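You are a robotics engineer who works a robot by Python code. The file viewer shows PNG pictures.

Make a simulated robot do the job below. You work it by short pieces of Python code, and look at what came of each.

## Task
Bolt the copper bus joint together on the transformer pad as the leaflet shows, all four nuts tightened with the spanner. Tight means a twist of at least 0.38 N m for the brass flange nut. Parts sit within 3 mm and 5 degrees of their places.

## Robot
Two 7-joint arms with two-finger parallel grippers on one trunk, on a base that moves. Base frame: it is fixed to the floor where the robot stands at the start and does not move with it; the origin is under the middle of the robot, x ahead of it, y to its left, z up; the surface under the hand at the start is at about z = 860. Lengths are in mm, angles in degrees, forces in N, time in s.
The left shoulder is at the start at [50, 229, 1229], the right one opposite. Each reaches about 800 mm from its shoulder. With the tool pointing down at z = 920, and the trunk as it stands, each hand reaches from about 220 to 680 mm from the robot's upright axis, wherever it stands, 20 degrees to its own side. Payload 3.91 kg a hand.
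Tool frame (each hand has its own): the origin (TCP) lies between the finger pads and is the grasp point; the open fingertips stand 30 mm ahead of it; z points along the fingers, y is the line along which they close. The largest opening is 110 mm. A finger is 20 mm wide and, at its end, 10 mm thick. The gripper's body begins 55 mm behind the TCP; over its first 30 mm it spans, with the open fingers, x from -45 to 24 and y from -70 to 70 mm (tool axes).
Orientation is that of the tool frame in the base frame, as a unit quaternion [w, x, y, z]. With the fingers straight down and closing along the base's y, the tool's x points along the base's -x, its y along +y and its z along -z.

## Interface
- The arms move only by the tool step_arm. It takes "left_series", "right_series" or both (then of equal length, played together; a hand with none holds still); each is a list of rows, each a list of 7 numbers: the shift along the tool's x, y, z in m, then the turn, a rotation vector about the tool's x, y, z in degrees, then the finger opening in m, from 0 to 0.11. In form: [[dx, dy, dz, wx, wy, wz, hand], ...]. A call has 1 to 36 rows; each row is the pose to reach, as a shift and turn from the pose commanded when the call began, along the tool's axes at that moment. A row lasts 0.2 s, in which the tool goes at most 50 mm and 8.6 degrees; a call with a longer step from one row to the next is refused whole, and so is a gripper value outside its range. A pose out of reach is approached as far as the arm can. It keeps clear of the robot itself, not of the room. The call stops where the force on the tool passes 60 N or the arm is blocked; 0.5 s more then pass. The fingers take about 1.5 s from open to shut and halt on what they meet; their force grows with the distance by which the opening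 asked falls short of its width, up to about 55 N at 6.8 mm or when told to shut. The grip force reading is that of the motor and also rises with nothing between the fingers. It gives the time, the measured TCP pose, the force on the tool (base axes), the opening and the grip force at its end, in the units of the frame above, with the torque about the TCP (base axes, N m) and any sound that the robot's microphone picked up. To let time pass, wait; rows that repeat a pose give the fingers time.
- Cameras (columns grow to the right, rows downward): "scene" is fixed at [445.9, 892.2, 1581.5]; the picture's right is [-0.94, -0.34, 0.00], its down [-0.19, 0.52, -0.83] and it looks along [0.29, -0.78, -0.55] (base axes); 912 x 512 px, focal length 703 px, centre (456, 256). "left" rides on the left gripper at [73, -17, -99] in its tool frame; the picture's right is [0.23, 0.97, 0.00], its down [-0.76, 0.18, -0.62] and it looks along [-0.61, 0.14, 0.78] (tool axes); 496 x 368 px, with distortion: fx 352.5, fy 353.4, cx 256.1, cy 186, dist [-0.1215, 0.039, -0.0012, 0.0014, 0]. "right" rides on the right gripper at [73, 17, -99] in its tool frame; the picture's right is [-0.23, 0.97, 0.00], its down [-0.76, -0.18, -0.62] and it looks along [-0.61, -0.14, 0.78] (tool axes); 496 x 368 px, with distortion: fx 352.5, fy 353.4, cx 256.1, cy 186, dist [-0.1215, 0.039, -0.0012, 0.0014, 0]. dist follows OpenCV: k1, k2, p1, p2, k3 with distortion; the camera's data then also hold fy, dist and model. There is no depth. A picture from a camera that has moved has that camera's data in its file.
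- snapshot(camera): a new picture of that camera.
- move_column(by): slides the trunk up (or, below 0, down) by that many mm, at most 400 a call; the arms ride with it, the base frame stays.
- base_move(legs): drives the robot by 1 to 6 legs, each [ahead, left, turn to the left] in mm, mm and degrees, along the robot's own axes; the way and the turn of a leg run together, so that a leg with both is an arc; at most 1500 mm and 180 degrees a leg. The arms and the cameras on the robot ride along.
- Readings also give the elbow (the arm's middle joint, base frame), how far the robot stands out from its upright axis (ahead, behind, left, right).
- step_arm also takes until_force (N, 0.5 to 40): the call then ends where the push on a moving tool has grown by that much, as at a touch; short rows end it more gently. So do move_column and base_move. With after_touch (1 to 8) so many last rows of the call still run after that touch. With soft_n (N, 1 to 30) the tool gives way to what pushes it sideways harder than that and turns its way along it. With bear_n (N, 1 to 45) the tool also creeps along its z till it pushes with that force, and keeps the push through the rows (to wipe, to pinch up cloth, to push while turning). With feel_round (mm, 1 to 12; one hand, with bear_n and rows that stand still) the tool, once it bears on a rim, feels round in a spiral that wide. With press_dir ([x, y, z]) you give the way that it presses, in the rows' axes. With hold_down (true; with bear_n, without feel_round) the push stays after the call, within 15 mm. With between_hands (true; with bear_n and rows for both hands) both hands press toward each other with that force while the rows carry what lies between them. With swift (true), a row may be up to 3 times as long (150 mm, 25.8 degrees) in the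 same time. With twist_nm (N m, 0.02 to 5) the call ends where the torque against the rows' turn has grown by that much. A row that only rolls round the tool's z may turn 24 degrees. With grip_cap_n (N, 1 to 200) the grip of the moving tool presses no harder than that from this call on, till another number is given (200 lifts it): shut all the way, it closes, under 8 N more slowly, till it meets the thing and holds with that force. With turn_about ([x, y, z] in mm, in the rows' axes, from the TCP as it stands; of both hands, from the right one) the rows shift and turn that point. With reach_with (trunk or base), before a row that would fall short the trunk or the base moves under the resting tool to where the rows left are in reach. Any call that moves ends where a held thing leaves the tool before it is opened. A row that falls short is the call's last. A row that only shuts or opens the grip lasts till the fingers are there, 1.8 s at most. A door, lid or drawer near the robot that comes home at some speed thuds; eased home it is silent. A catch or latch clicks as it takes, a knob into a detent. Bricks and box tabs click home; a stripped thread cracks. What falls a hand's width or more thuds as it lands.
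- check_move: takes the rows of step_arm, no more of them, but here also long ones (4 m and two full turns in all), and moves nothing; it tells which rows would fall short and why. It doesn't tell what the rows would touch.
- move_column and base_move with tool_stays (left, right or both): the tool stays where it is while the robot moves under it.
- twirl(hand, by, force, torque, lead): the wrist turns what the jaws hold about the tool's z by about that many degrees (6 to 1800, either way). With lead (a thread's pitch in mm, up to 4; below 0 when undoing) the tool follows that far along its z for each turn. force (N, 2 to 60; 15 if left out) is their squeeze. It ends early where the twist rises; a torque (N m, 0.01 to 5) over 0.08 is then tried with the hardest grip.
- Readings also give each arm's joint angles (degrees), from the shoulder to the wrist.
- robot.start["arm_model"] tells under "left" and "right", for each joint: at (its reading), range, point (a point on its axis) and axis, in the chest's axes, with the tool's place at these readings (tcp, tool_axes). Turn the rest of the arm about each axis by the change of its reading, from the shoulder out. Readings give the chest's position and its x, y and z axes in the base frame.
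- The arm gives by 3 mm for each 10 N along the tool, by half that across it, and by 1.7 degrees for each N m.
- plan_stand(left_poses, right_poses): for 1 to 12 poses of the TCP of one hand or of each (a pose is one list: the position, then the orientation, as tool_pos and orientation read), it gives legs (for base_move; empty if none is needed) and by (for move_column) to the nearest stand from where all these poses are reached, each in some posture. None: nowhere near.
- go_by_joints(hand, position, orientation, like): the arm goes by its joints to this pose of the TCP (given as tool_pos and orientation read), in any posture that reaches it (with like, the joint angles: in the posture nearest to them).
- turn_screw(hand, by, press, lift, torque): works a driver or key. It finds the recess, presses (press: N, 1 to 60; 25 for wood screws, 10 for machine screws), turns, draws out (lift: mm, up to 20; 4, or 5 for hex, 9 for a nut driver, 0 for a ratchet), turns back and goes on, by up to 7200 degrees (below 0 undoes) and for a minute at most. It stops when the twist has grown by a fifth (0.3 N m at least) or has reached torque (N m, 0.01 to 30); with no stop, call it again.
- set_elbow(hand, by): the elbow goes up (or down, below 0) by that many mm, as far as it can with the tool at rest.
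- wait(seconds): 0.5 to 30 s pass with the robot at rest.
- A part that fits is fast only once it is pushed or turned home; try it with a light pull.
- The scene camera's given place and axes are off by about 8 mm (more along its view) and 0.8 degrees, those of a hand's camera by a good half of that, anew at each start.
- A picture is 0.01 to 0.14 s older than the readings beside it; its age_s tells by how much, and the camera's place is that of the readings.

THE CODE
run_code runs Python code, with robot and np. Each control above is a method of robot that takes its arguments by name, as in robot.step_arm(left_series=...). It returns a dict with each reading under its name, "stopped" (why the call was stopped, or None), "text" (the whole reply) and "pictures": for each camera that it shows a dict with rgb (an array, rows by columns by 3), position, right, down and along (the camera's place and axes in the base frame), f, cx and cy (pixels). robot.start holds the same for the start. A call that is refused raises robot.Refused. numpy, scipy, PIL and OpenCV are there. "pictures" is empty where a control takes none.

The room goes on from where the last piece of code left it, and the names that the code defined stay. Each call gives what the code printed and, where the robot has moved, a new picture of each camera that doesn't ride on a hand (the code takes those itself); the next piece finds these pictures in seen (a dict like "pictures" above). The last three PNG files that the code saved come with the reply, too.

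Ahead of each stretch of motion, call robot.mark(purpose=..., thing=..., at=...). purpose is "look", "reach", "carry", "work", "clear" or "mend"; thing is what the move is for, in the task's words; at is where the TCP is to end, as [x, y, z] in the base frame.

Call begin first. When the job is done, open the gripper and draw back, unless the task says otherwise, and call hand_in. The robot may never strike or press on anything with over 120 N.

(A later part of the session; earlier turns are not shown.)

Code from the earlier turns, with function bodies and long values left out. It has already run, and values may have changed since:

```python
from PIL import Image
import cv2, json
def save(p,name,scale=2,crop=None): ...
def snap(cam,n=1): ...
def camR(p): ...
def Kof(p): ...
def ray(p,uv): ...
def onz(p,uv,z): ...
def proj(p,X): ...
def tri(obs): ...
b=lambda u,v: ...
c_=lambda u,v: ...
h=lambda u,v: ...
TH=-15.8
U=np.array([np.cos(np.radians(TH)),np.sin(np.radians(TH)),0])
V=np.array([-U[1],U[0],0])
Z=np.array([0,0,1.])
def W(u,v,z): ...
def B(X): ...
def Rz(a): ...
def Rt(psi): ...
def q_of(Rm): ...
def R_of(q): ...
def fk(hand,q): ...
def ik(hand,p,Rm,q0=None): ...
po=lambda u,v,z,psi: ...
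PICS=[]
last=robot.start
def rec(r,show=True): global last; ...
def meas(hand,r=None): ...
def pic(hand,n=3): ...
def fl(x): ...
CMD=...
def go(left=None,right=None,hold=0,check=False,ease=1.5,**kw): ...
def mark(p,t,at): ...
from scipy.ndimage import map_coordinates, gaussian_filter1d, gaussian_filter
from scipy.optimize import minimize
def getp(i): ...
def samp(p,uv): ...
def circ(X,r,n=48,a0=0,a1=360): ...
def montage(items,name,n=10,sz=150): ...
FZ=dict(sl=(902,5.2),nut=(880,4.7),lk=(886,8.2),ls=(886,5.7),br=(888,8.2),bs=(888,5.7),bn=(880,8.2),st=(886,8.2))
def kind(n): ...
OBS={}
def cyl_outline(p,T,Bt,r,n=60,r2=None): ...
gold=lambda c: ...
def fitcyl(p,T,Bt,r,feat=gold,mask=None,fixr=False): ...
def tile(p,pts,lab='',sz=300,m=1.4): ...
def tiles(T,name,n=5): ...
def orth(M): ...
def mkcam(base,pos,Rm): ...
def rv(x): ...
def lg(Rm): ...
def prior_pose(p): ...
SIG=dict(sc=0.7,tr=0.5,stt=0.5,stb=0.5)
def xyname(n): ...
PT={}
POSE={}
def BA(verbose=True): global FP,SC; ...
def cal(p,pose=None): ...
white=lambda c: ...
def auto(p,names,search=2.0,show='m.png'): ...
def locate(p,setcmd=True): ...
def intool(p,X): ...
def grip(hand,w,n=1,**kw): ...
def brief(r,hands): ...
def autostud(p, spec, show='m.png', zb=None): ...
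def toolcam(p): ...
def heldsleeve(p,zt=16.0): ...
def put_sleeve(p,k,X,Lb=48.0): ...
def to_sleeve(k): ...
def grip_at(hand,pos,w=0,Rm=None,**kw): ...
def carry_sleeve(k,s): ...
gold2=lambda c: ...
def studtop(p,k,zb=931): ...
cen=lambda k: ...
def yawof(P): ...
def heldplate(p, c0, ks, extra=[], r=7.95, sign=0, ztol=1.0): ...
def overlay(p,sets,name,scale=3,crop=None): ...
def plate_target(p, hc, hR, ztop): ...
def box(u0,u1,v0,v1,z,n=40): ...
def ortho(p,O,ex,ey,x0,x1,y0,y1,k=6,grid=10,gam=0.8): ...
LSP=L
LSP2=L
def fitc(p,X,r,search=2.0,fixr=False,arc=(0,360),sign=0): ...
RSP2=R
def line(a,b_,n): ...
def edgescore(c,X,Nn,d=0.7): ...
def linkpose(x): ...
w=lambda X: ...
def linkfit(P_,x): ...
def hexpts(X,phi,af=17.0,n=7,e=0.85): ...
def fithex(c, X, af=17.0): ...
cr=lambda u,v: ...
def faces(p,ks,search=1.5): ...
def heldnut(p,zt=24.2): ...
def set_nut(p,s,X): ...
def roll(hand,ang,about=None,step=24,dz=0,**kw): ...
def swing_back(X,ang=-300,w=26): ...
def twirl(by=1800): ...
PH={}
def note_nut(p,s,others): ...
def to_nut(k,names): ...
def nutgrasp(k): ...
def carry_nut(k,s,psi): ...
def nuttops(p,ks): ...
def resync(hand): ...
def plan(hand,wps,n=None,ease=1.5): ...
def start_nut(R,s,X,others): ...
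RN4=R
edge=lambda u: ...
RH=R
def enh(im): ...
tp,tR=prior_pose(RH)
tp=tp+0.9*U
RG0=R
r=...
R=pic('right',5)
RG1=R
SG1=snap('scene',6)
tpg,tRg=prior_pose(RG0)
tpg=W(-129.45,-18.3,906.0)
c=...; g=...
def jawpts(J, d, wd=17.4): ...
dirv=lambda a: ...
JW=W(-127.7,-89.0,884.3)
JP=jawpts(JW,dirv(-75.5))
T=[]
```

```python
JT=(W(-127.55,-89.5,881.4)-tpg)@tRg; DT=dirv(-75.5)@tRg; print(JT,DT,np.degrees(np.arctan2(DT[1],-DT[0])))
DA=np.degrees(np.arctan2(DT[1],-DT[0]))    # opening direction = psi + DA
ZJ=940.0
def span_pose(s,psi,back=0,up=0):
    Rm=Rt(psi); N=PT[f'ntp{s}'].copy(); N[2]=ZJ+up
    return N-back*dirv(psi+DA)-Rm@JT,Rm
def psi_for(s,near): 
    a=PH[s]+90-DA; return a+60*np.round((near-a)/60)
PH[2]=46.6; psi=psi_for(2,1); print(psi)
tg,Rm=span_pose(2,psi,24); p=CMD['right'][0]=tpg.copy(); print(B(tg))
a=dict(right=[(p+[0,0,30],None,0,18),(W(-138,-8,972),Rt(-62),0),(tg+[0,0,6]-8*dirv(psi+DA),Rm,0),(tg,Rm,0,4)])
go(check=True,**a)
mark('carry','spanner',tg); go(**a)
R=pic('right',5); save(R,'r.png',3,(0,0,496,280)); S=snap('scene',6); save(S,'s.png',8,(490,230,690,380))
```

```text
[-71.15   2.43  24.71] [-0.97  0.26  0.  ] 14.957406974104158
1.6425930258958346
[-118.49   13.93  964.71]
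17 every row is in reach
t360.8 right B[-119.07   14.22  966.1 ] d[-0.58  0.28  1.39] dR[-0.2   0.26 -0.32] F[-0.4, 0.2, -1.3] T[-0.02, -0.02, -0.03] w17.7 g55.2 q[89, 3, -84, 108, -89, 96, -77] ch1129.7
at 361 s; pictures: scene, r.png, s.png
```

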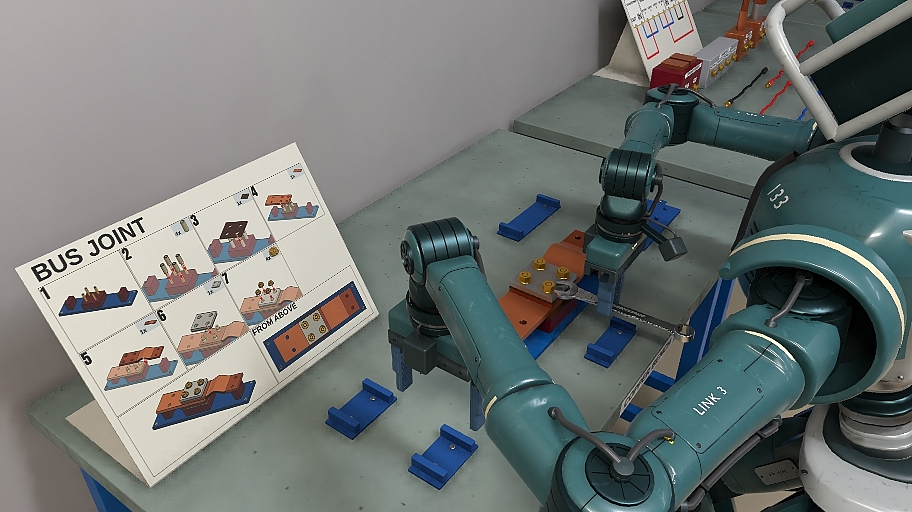

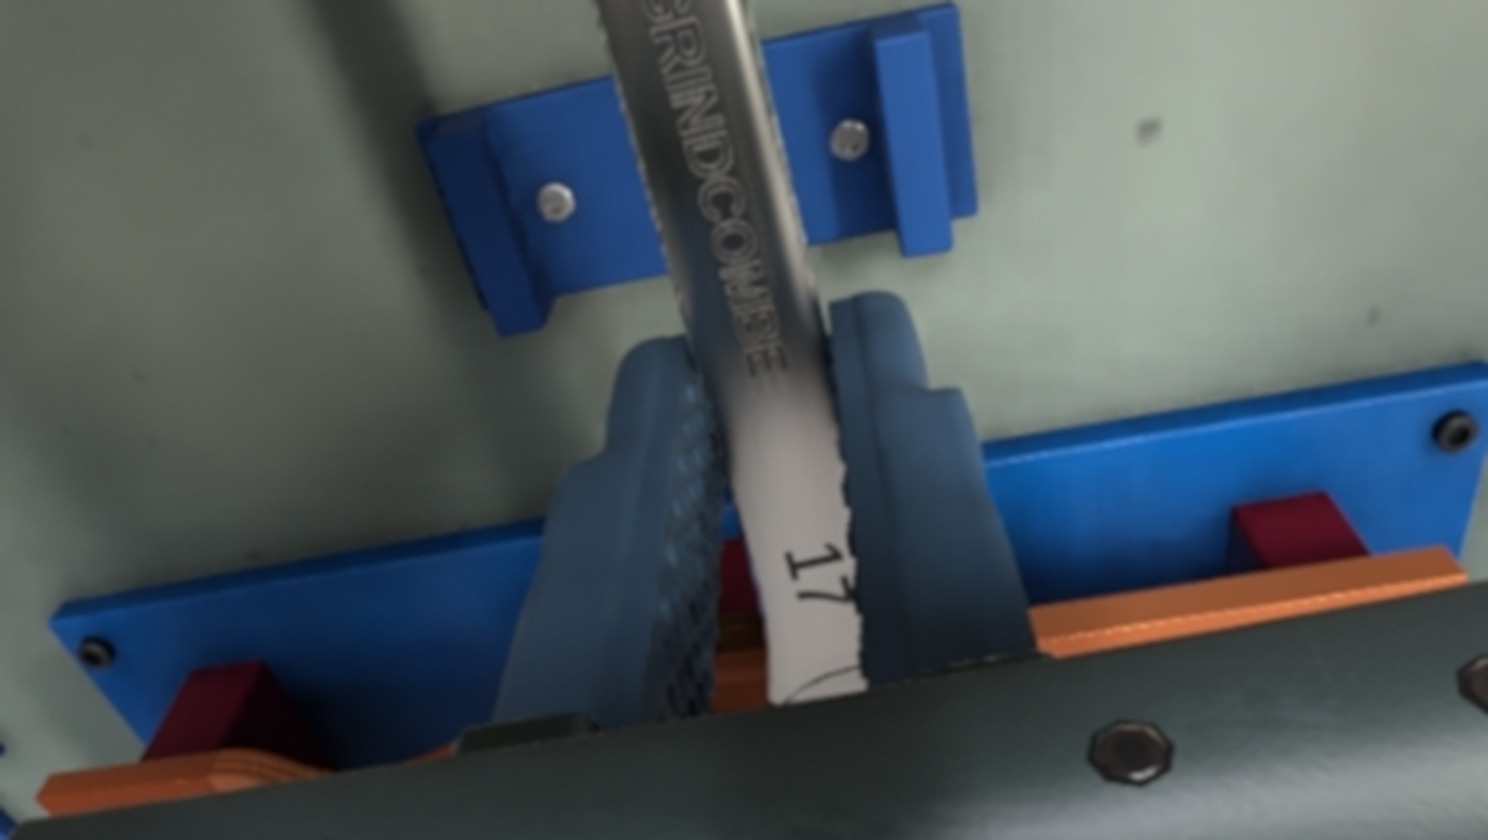

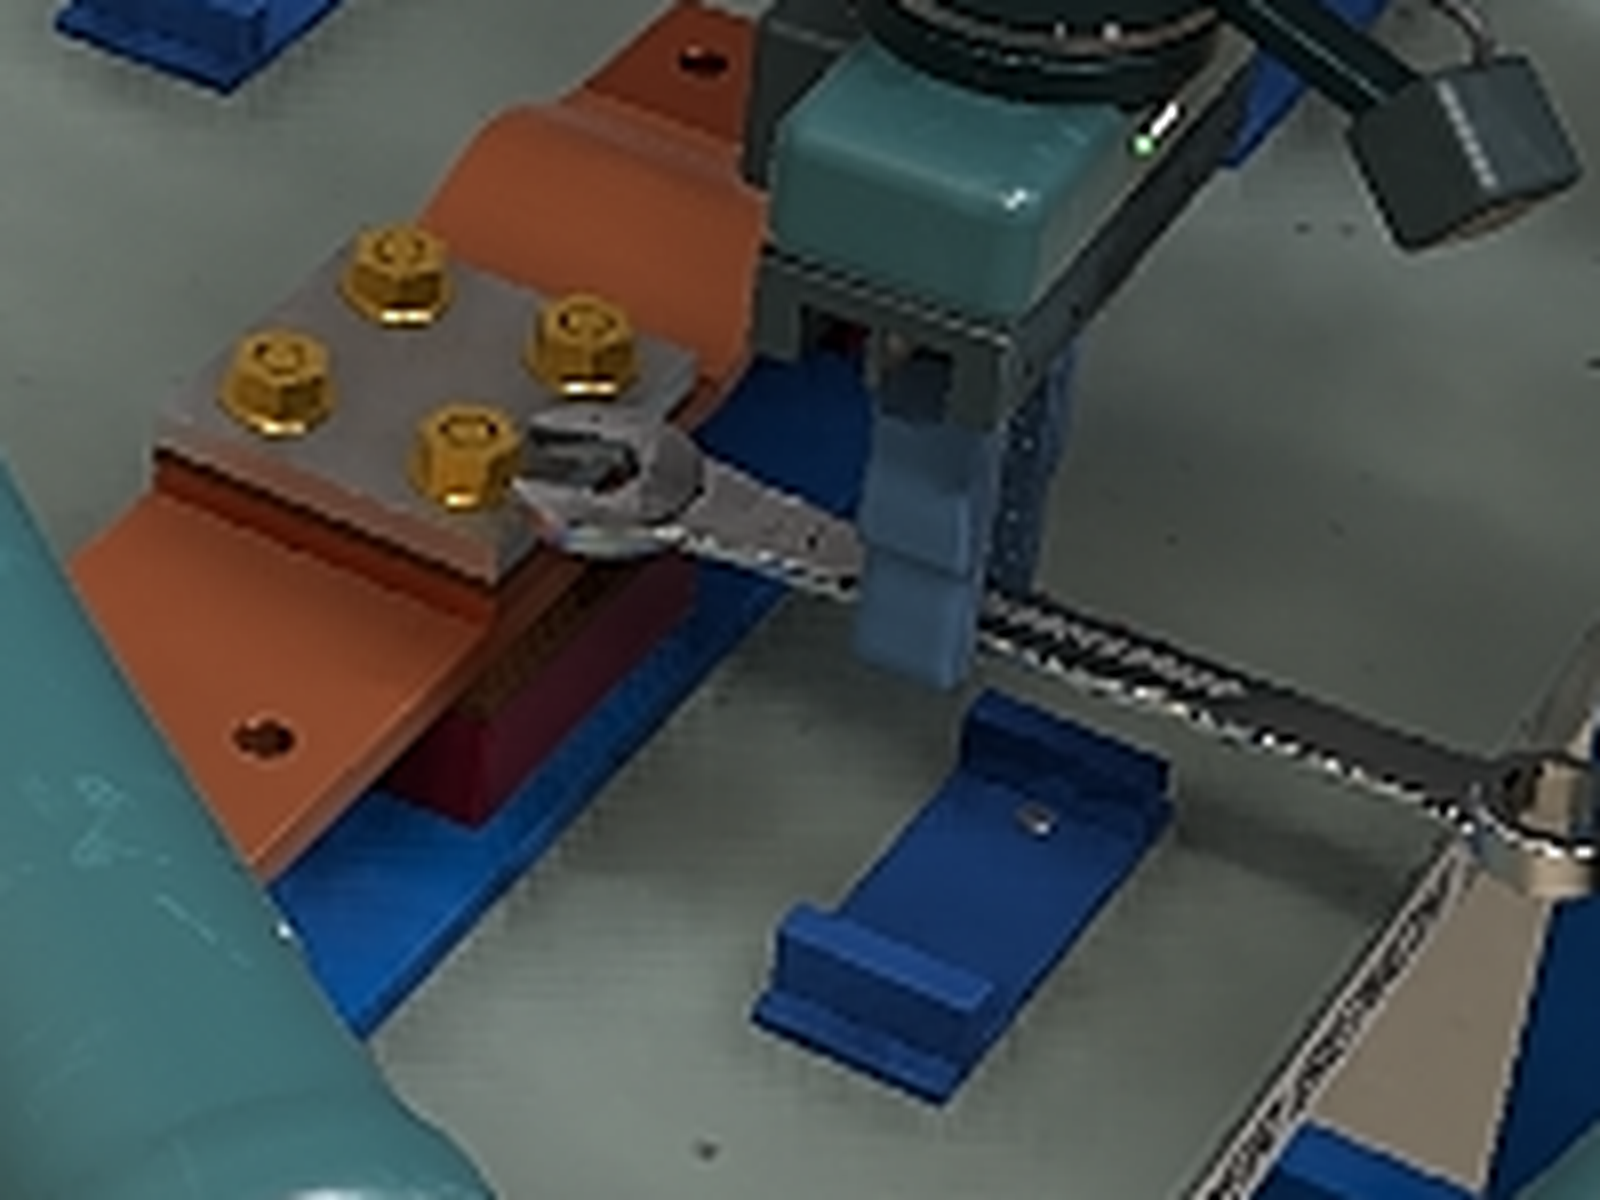

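```python
FZ['rs']=(865,3.6); SIG['rs']=0.4; FZ['sc']=(870.5,5.0)
it=[]
for P_,n,uv in [(R,'rs0',(556/3-.5,202/3-.5)),(R,'rs1',(849/3-.5,140/3-.5)),(LSP,'rs1',h(898,155)),(LSP2,'rs1',h(977,219)),(RN4,'rs1',(234/3-.5,292/3-.5)),(RSP2,'rs0',h(54,138)),(R,'sc0',(96/3-.5,653/3-.5)),(R,'sc2',(1456/3-.5,432/3-.5))]:
    c=cal(P_); X,rr,s=fitc(c,onz(c,uv,FZ[kind(n)][0]),FZ[kind(n)][1],0.8); OBS[P_['id'],n]=proj(c,X); it.append((c,X,rr,f'{n} {rr:.1f}')); print(P_['id'],n,B(X))
for P_ in PICS[40:66]:
    if P_['id'] in POSE and P_['hand']=='right':
        c=cal(P_)
        for n in ('sc0','sc1','sc2','sc3'):
            q=proj(c,PT[n])
            if (PT[n]-c['position'])@c['along']>100 and 8<q[0]<488 and 8<q[1]<edge(q[0])-5 and not(150<q[0]<365 and q[1]>90):
                X,rr,s=fitc(c,PT[n],5.0,1.0)
                if samp(c,proj(c,circ(X,2,8))).mean()<60 and s>5: OBS[P_['id'],n]=proj(c,X); it.append((c,X,rr,f"{P_['id']} {n}")); print(P_['id'],n,B(X))
montage(it,'m2.png',8,160)
BA(False); locate(R)
for n in('rs0','rs1','sc0','sc2','ntp2'): print(n,B(PT[n]))
def inhand(P_,ref=RG1):
    out=[]
    for x0,x1,y0,y1 in ((30,46,-5,5),(-40,-22,-1,6)):
        f=lambda Q,dx,dy:gaussian_filter(samp(Q,proj(toolcam(Q),np.stack(np.meshgrid(np.arange(x0,x1,.25)+dx,np.arange(y0,y1,.25)-dy,[-21.7]),-1)[:,:,0])).mean(-1),1)
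        hp=lambda a:(lambda d:d/d.std())(a-gaussian_filter(a,5)); a=hp(f(ref,0,0))
        sc=lambda d:-np.mean(a*hp(f(P_,*d)))
        d0=min(((i,j) for i in np.arange(-2,2.1,.5) for j in np.arange(-3,3.1,.5)),key=sc)
        s=minimize(sc,d0,method='Nelder-Mead',options=dict(xatol=.01,initial_simplex=np.array(d0)+[[0,0],[.2,0],[0,.2]])); out.append(np.r_[s.x,-s.fun])
    out=np.array(out); yaw=np.degrees((out[0,1]-out[1,1])/69); dj=out[1,1]-np.radians(yaw)*40
    print('in hand: shifts',out.ravel(),'turn about tool z %.2f, jaw dy %.2f'%(yaw,dj)); return yaw,dj
inhand(R)
def jawrel(P_,s,J=None):
    tp,tR=POSE.get(P_['id']) or prior_pose(P_); Jw=tp+tR@(JT if J is None else J); d=tR@DT; n=np.cross(Z,d); e=Jw-PT[f'ntp{s}']
    print('jaw: back %.2f side %.2f z %.2f angle off %.1f'%(-e@d,e@n,Jw[2],(np.degrees(np.arctan2(d@V,d@U))-90-PH[s]+30)%60-30)); return Jw,d
def scene_overlay(P_,s,name='s.png'):
    S=snap('scene',6); cS=cal(S); Jw,d=jawrel(P_,s); tp,tR=POSE.get(P_['id']) or prior_pose(P_); q=proj(cS,PT[f'ntp{s}']).round()
    ring=tp+tR@((W(-128.4,95.2,886.9)-tpg)@tRg)
    overlay(S,[proj(cS,jawpts(Jw+[0,0,3],d)[::2]),np.concatenate([proj(cS,hexpts(PT[f'ntp{k}'],PH[k],17,3,1)[0]) for k in range(4)]),proj(cS,circ(ring,9.3,24))],name,14,(int(q[0]-50),int(q[1]-35),int(q[0]+50),int(q[1]+30)))
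    return S,cS,ring
S,cS,ring=scene_overlay(R,2)
overlay(S,[proj(cS,circ(ring,9.3,24)),proj(cS,circ(ring,13.3,24))],'m.png',12,(660,310,710,355))
```

```text
69 rs0 [-128.83  -27.31  865.  ]
69 rs1 [-128.56   30.75  865.  ]
26 rs1 [-128.25   31.8   865.  ]
28 rs1 [-128.68   31.27  865.  ]
65 rs1 [-129.39   32.03  865.  ]
33 rs0 [-129.07  -25.97  865.  ]
69 sc0 [ -43.71 -188.01  870.5 ]
69 sc2 [-42.27 154.9  870.5 ]
49 sc2 [-42.25 155.27 870.75]
50 sc2 [-42.56 155.65 870.75]
51 sc2 [-42.35 155.06 870.75]
55 sc2 [-41.71 156.13 870.75]
57 sc2 [-42.38 154.94 870.75]
61 sc2 [-42.12 155.25 870.75]
62 sc2 [-42.16 155.48 870.75]
63 sc2 [-42.22 155.33 870.75]
located [-119.13   14.85  965.02] vs cmd [-0.64  0.92  0.31] [-0.1   0.15 -0.3 ] res [ 0.6 -0.1 -0.1 -0.2 -0.1  0.1  0.   0.3  0.3  1.1 -0.1  0.2 -0.2 -0.1]
rs0 [-128.86  -26.29  865.2 ]
rs1 [-128.61   31.48  865.2 ]
sc0 [ -43.78 -187.05  870.53]
sc2 [-41.98 155.66 870.53]
ntp2 [-24.39  25.2  943.57]
in hand: shifts [-0.01 -0.15  0.5  -0.01  0.02  1.  ] turn about tool z -0.14, jaw dy 0.12
jaw: back 24.52 side 0.60 z 940.16 angle off -0.3
at 361 s; pictures: m2.png, s.png, m.png
```

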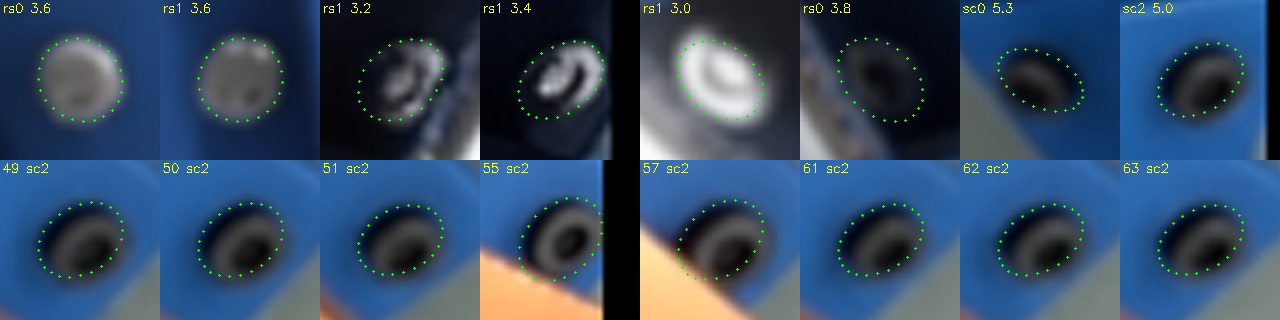

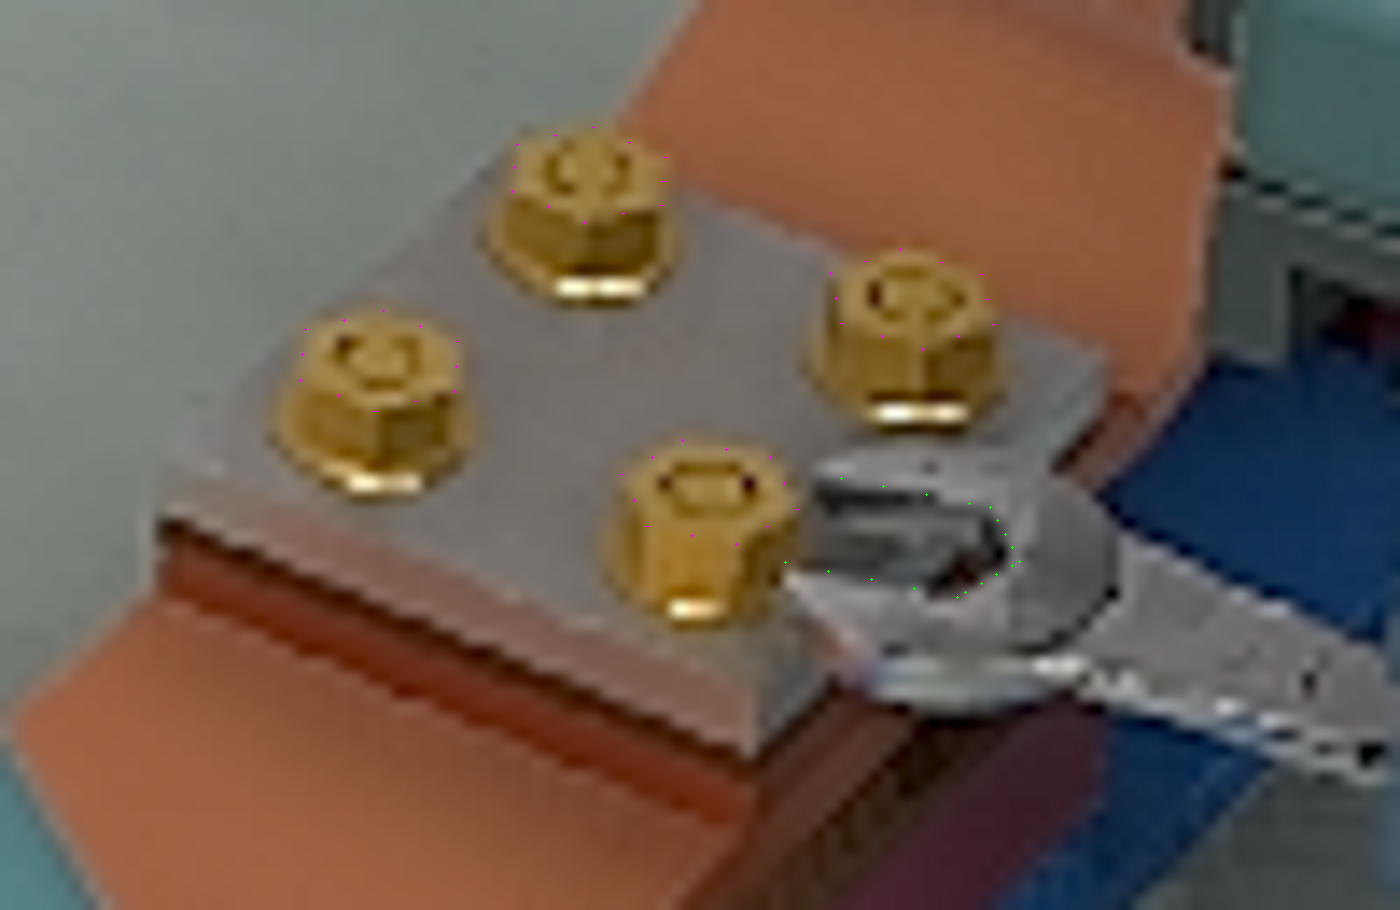

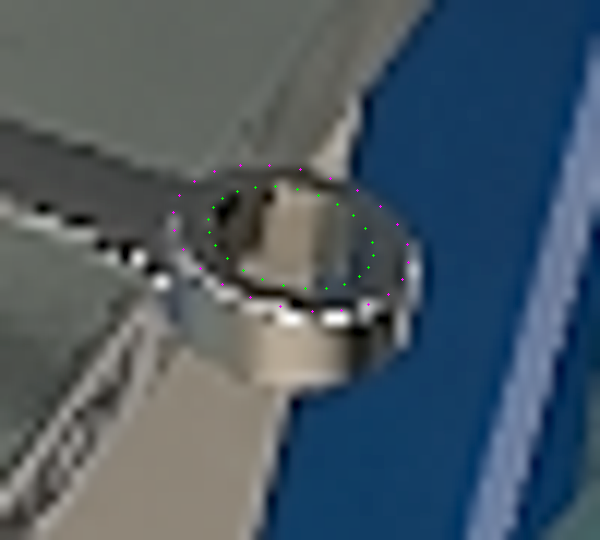

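```python
def slide_on(P_,s,end=0.5,bias=0.0):
    Jw,d=jawrel(P_,s); d=d*[1,1,0]; n=np.cross(Z,d); e=Jw-PT[f'ntp{s}']; p=CMD['right'][0]
    corr=-(e@n-bias)*n+[0,0,ZJ-Jw[2]]; L_=-e@d-end; tg=p+corr+L_*d
    mark('work','spanner onto the flange nut',tg)
    r=go(right=[(p+corr+2.5*d,None,0,2.5),(p+corr+9*d,None,0,2.2),(tg,None,0,3)],ease=1,until_force=6)
    F=np.array(r['right_force']); print('force along %.1f side %.1f'%(F@d,F@n)); return r
def landmarks(P_,names,search=1.5):
    c=cal(P_)
    for n in names:
        X,rr,s=fitc(c,PT[n],FZ[kind(n)][1],search); OBS[P_['id'],n]=proj(c,X)
r=slide_on(R,2,bias=-0.1)
R=pic('right',3); landmarks(R,['rs0','rs1','sc0','sc2']); locate(R,False); inhand(R); scene_overlay(R,2); save(R,'r.png',2,(0,0,496,280))
```

```text
jaw: back 24.52 side 0.60 z 940.16 angle off -0.3
t363.1 right B[-97.98  19.77 964.5 ] d[-2.12 -1.16 -0.37] dR[-0.2   0.26 -0.32] F[-2.7, -0.1, 0.0] T[-0.06, -0.04, -0.1] w17.7 g55.9 q[89, 2, -85, 103, -90, 96, -81] ch1129.7
force along -2.7 side -0.1
located [-96.99  20.24 964.34] vs cmd [-1.13 -0.69 -0.52] [-0.09  0.19 -0.36] res [-0.2  0.4 -0.1 -0.2  0.7 -1.1  0.2  0.4  0.2  0.1 -0.4  0.6 -0.1 -0. ]
in hand: shifts [-0.   -0.17  0.48 -0.02  0.02  1.  ] turn about tool z -0.16, jaw dy 0.13
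jaw: back 1.79 side -0.52 z 939.42 angle off -0.4
at 363 s; pictures: scene, s.png, r.png
```

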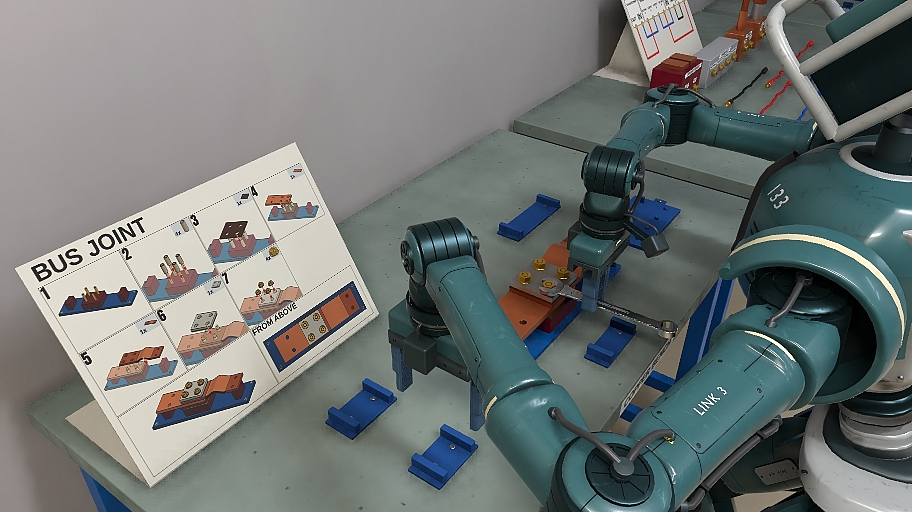

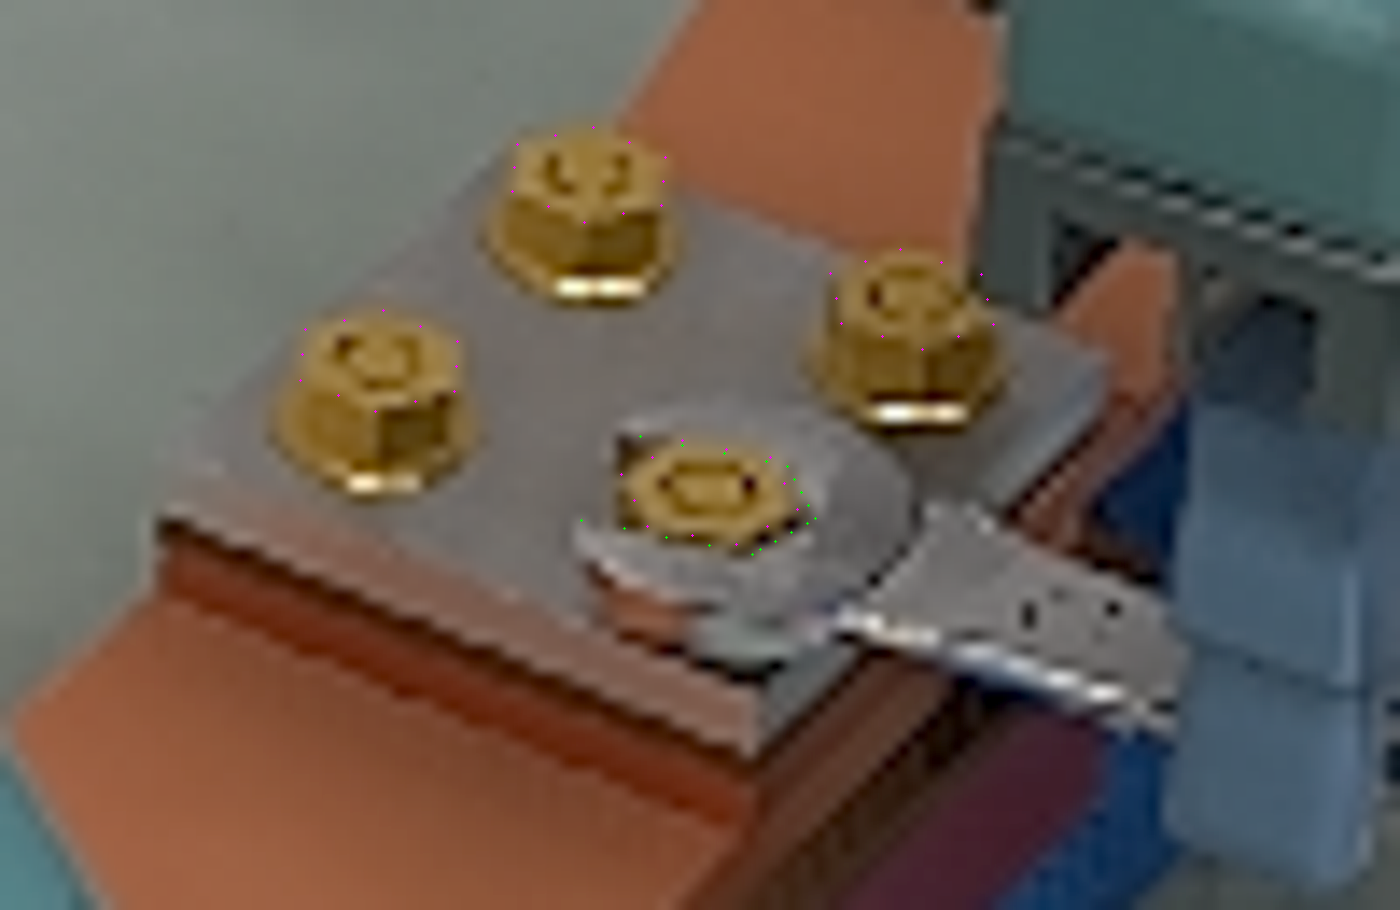

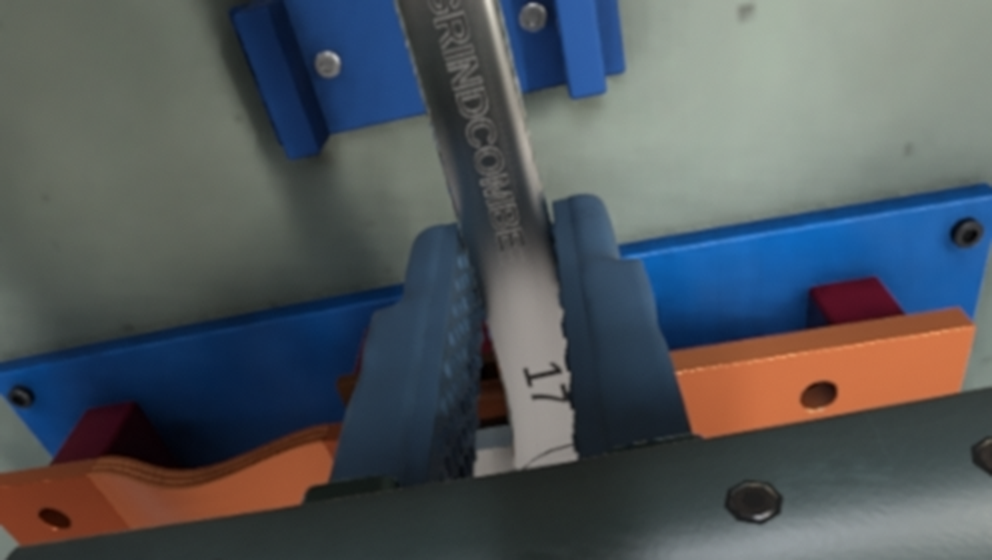

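```python
def twist(r,piv):
    tp,tR=meas('right',r); F=np.array(r.get('right_mean force',r['right_force'])); arm=-(tR@piv)/1000
    M=r['right_ft_torque'][2]+np.cross(arm,F)[2]; d=tR@DT
    psi=np.degrees(np.arctan2(-tR[1,0],-tR[0,0]))-TH
    print('   psi %.1f twist about the stud %.2f N m; force along %.1f side %.1f up %.1f'%(psi,M,F@d,F@np.cross(Z,d),F[2])); return M
def turn(ang,piv,step=1.5,hold=3,**kw):
    n=max(1,int(np.ceil(abs(ang)/step-1e-9))); rows=[[0,0,0,0,0,ang*k/n,0] for k in range(1,n+1)]; rows+=[rows[-1]]*hold
    p0,R0_,w0=CMD['right']; R1=R0_@Rz(ang); tg=p0+R0_@piv-R1@piv
    mark('work','tighten the flange nut with the spanner',tg)
    r=rec(robot.step_arm(right_series=rows,turn_about=fl(piv),**kw),False)
    CMD['right']=[tg,R1,w0]; brief(r,['right'])
    if r['stopped']: CMD['right'][0],CMD['right'][1]=meas('right')
    return twist(r,piv)
PIV=intool(R,PT['ntp2']); PIV[2]=JT[2]; print(PIV); twist(last,PIV)
M=turn(8,PIV,twist_nm=0.55)
R=pic('right',3); inhand(R)
```

```text
[-72.75   3.39  24.71]
   psi 1.3 twist about the stud -0.05 N m; force along -2.7 side -0.1 up 0.0
t365.0 right B[-96.21  30.77 964.5 ] d[-0.29 -0.32 -0.37] dR[-0.09  0.13 -0.22] F[-6.9, -0.6, 0.2] T[-0.02, 0.02, -0.09] w17.7 g55.3 q[89, 1, -85, 101, -90, 95, -73] ch1130.5
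   >> None {'left_mean force': [0.32, -0.38, -0.08], 'right_mean force': [-5.28, -0.47, -0.07]}
   psi -6.6 twist about the stud 0.07 N m; force along -5.2 side -1.1 up -0.1
in hand: shifts [ 0.   -0.18  0.49 -0.02  0.02  1.  ] turn about tool z -0.16, jaw dy 0.13
at 365 s; pictures: scene
```

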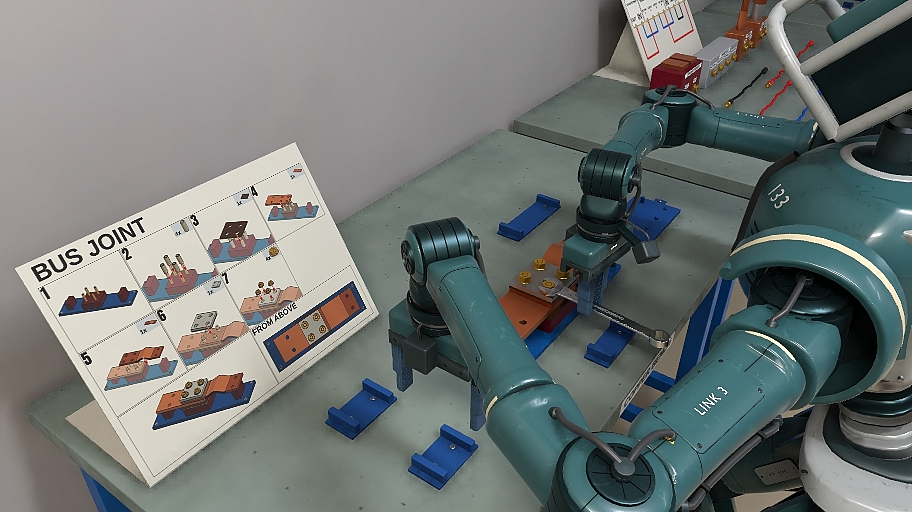

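```python
def turn(ang,piv,step=1.5,hold=3,back=0,**kw):
    sh=-DT*[1,1,0]*back
    n=max(1,int(np.ceil(abs(ang)/step-1e-9))); rows=[fl(sh*k/n/1000)+[0,0,ang*k/n,0] for k in range(1,n+1)]; rows+=[rows[-1]]*hold
    p0,R0_,w0=CMD['right']; R1=R0_@Rz(ang); tg=p0+R0_@(piv+sh)-R1@piv
    mark('work','tighten the flange nut with the spanner',tg)
    r=rec(robot.step_arm(right_series=rows,turn_about=fl(piv),**kw),False)
    CMD['right']=[tg,R1,w0]; brief(r,['right'])
    if r['stopped']: CMD['right'][0],CMD['right'][1]=meas('right')
    return twist(r,piv)
M=turn(12,PIV,back=0.3,twist_nm=0.45)
R=pic('right',3); inhand(R)
```

```text
t367.3 right B[-94.56  44.02 965.1 ] d[-0.91 -2.03  0.23] dR[ 0.1   0.33 -0.14] F[-4.0, -1.7, -2.7] T[0.11, 0.05, -0.02] w17.7 g55.1 q[89, -2, -85, 98, -90, 95, -62] ch1130.5
   >> None {'left_mean force': [0.12, 0.24, 0.02], 'right_mean force': [-3.42, -1.51, -1.48]}
   psi -18.5 twist about the stud 0.20 N m; force along -2.7 side -2.6 up -1.5
in hand: shifts [ 0.01 -0.2   0.51 -0.02  0.03  1.  ] turn about tool z -0.19, jaw dy 0.16
at 367 s; pictures: scene
```

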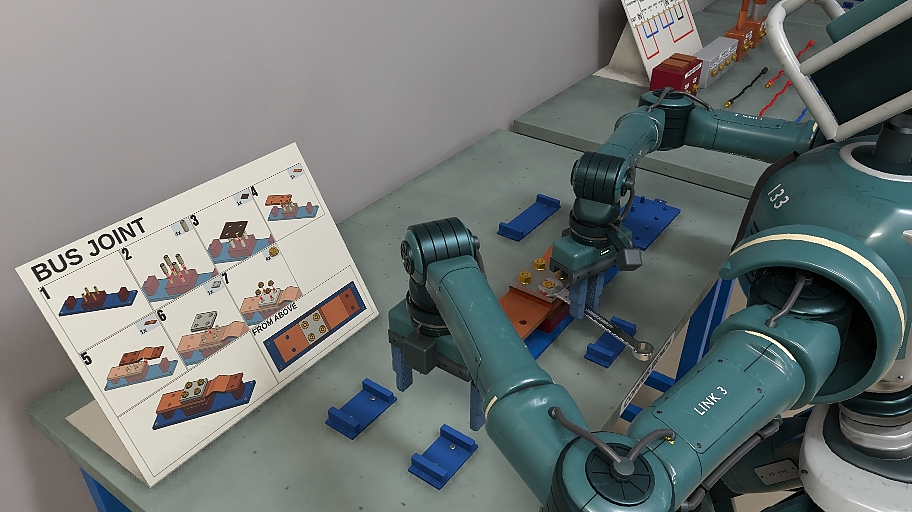

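```python
M=turn(18,PIV,step=2,twist_nm=0.45)
R=pic('right',3); inhand(R); save(R,'r.png',2,(0,0,496,280))
```

```text
t369.9 right B[-84.62  64.71 965.3 ] d[-0.48 -2.05  0.43] dR[0.25 0.26 0.31] F[-6.6, -2.4, -0.6] T[0.15, -0.11, 0.13] w17.7 g55.4 q[90, -5, -85, 92, -90, 95, -47] ch1130.5
   >> None {'left_mean force': [0.12, 0.58, 0.01], 'right_mean force': [-6.21, -2.95, -0.23]}
   psi -36.0 twist about the stud 0.61 N m; force along -3.2 side -6.1 up -0.2
in hand: shifts [-0.14 -0.51  0.54  0.09  0.14  0.99] turn about tool z -0.54, jaw dy 0.51
at 370 s; pictures: scene, r.png
```

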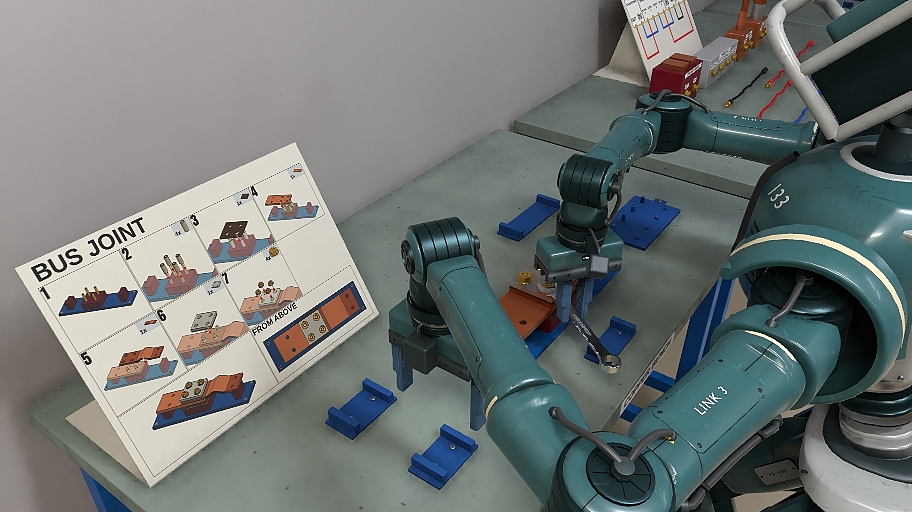

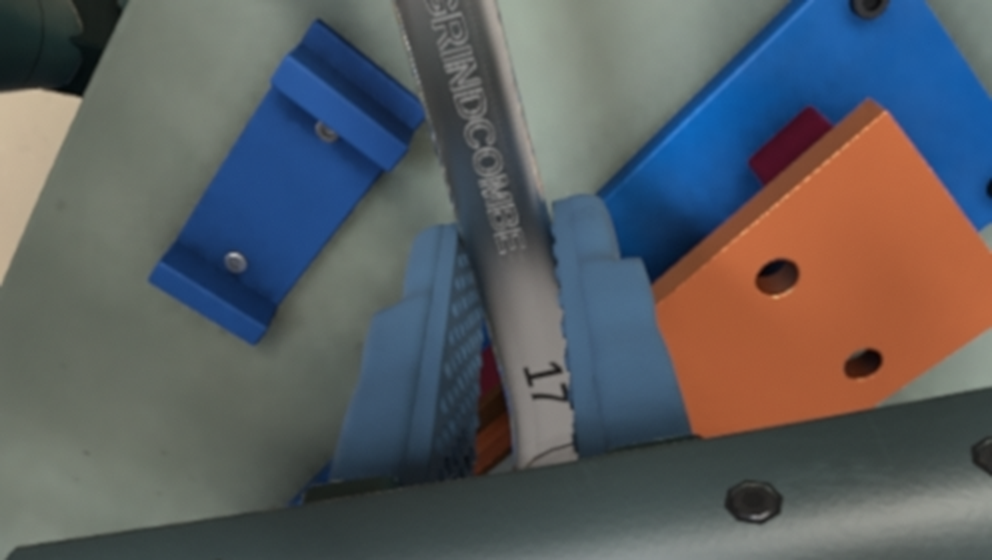

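```python
TW={2:M}
def psi_of(Rm,near): a=np.degrees(np.arctan2(-Rm[1,0],-Rm[0,0]))-TH; return a+360*np.round((near-a)/360)
def off_wps(piv):
    p0,R0_,w0=CMD['right']; R1=R0_@Rz(-5); p1=p0+R0_@(piv-1.5*DT*[1,1,0])-R1@piv; d=R1@DT*[1,1,0]
    return [(p1,R1,0,4),(p1-2*d+[0,0,11],R1,0,7),(p1-3*d+[0,0,26],R1,0,15)]
def to_next(s,psi_now,psi_near,piv):
    w_=off_wps(piv); ps=psi_of(w_[-1][1],psi_now); psi=psi_for(s,psi_near); tg,Rm=span_pose(s,psi,24); d=dirv(psi+DA)
    up=tg+[0,0,22]-5*d
    w_+=[((w_[-1][0]+up)/2+[0,0,4],Rt((ps+psi)/2),0),(up,Rm,0),(tg+[0,0,3]-4*d,Rm,0,12),(tg,Rm,0,3)]
    go(check=True,right=w_)
    mark('carry','spanner to the next flange nut',tg); go(right=w_); return psi
psi=to_next(1,-36,-198,PIV); print(psi)
R=pic('right',3); inhand(R); save(R,'r.png',3,(0,0,496,280)); scene_overlay(R,1)
```

```text
30 every row is in reach
t376.0 right B[110.09 -43.47 965.2 ] d[ 0.51 -1.24  0.49] dR[0.   0.   0.24] F[0.4, 0.5, -0.7] T[0.03, 0.03, -0.03] w19.1 g55.3 q[91, 5, -86, 64, -91, 94, 77] ch1126.0
-198.15740697410416
in hand: shifts [ 0.62 -0.22  0.31 -0.57  3.9   0.21] turn about tool z -3.43, jaw dy 6.29
jaw: back 25.03 side 1.62 z 940.16 angle off 0.2
at 376 s; pictures: scene, r.png, s.png
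```

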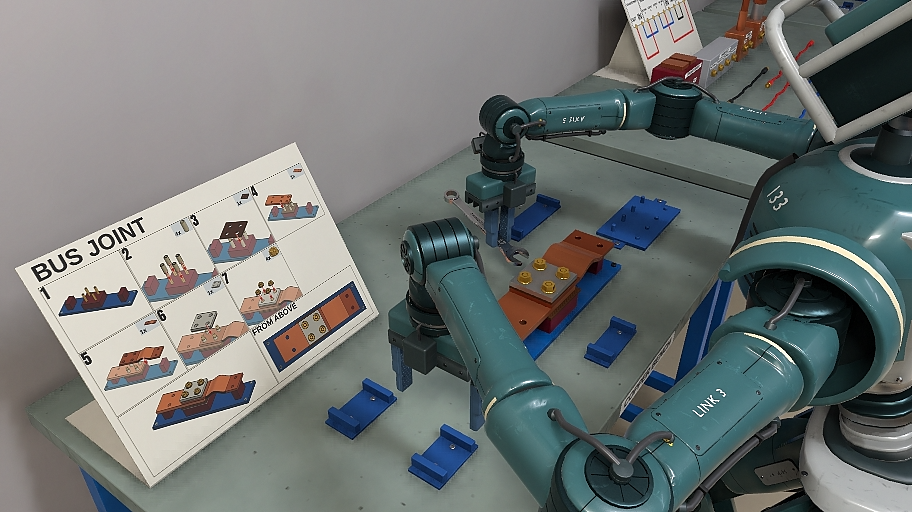

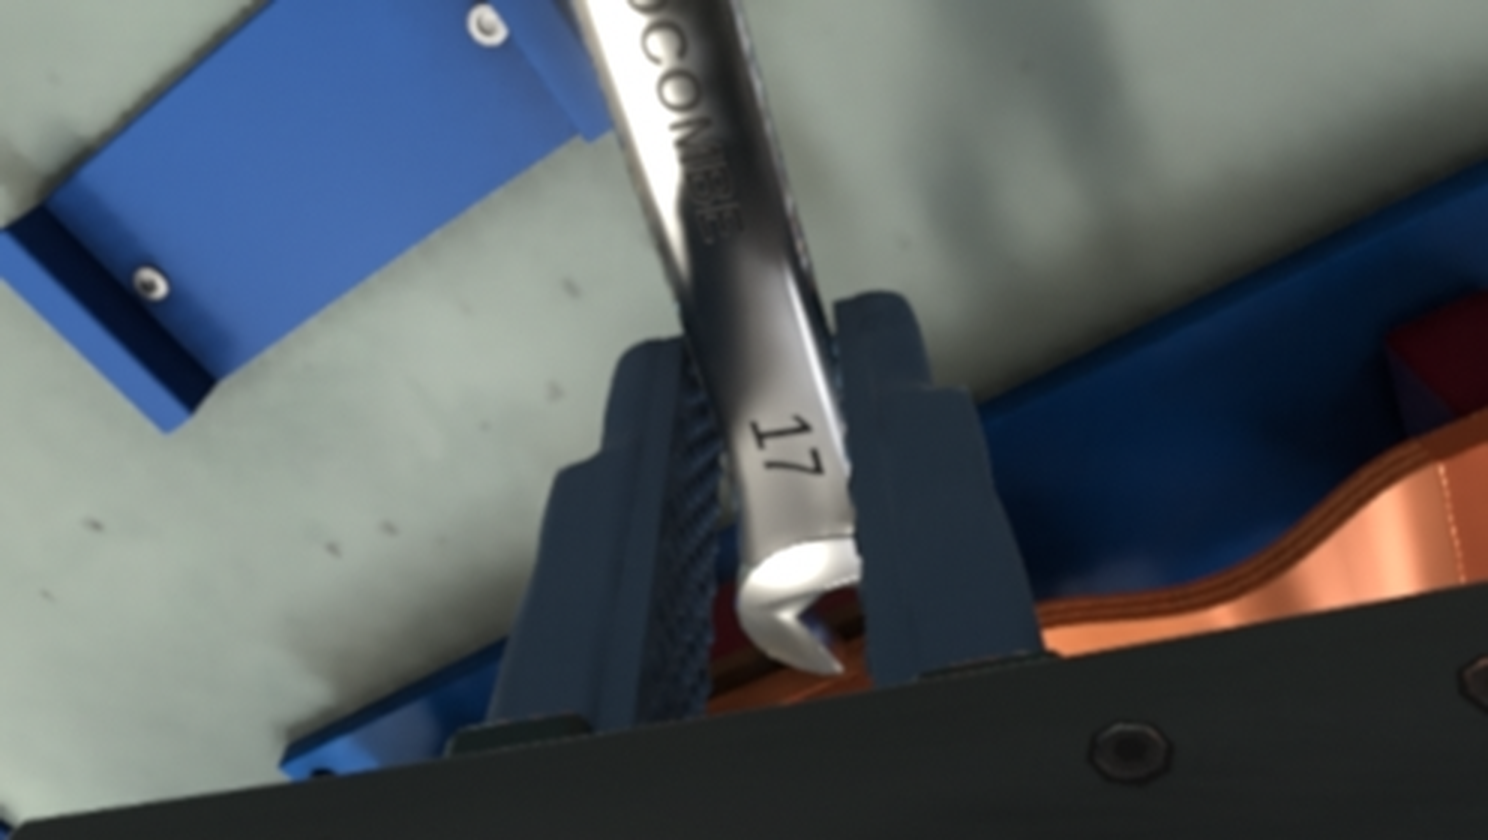

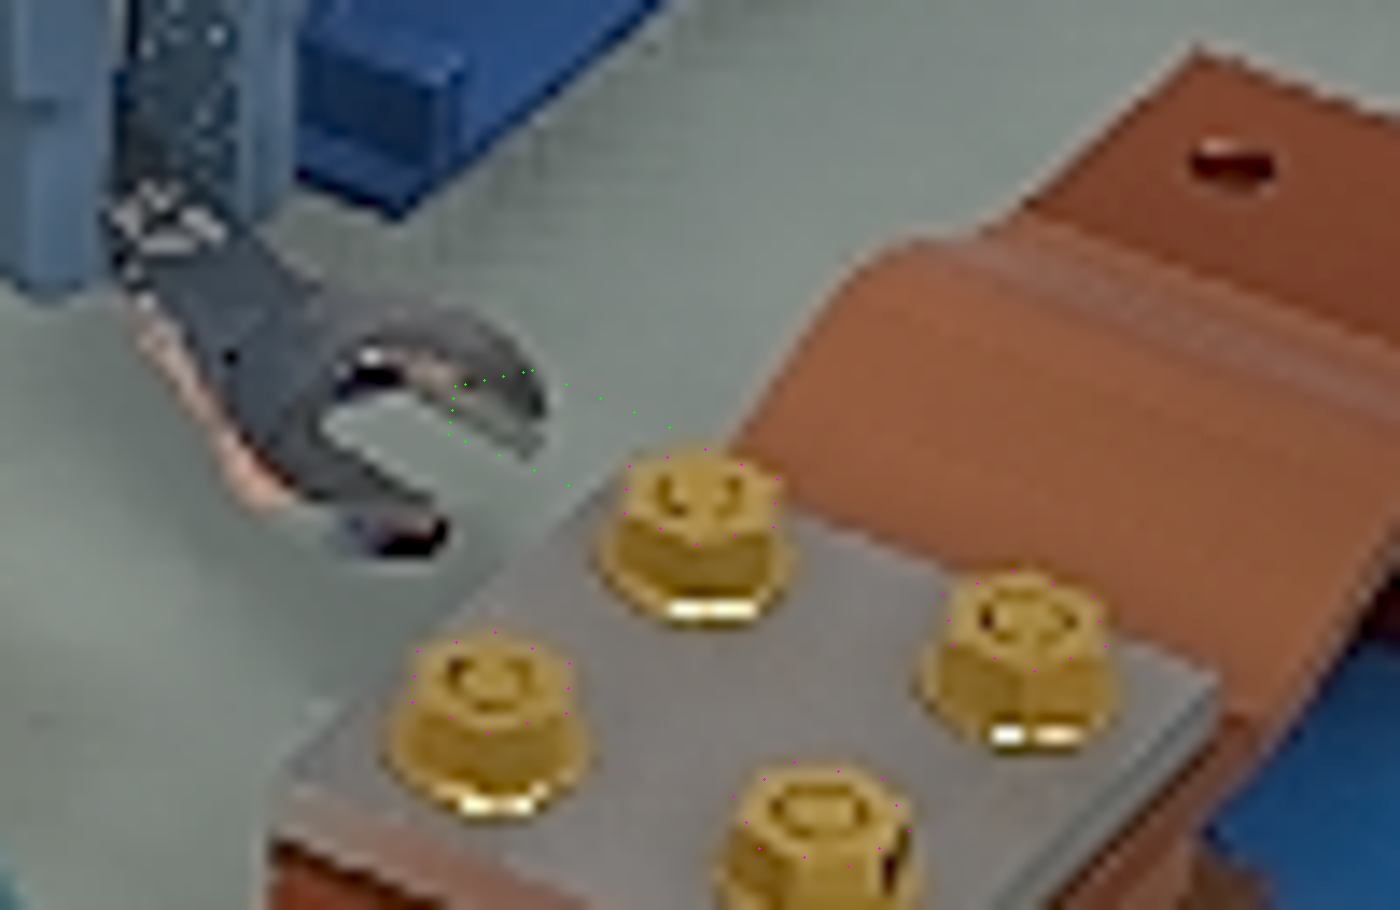

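```python
print(last['text'][-420:]); print([k for k in last if k not in robot.start])
S=snap('scene',10); cS=cal(S); SM=S; RM=R
save(S,'s.png',9,(430,175,600,310))
T=[]
for k in range(4):
    X0=PT[f'ntp{k}']; u,v,_=B(X0)
    a=np.arange(0,60,1.); sc=np.array([max(edgescore(cS,*hexpts(X0+[i,j,0],ph),0.6) for i in(-.4,0,.4) for j in(-.4,0,.4)) for ph in a]); print(k,a[sc.argmax()],round(sc.max()-sc.mean(),2),'was',PH[k])
    T.append(ortho(cS,X0,-V,U,-16,16,-16,16,12,grid=0))
tiles(T,'m.png',4)
```

```text
ght_joint angles: [91.0, 4.8, -86.1, 63.7, -90.8, 94.0, 76.7]
right_elbow: [487.0, -279.3, 1134.3]
right joints allow a turn about the tool's z of: [90.0, -240.0]
trunk travel left (down, up): [-350.0, 153.0]
robot x, y, heading: [207.3, 47.7, -16.0]
stands out: [624.0, 295.0, 596.0, 298.0]
chest position: [204.2, 47.3, 1126.0]
chest axes: [[0.9614, -0.2753, -0.0001], [0.2753, 0.9614, 0.0001], [0.0001, -0.0001, 1.0]]
["right joints allow a turn about the tool's z of"]
0 28.0 0.53 was 35.53807629433076
1 24.0 0.42 was 26.8
2 15.0 0.59 was 46.6
3 26.0 0.25 was 28.50382825500133
at 376 s; pictures: s.png, m.png
```

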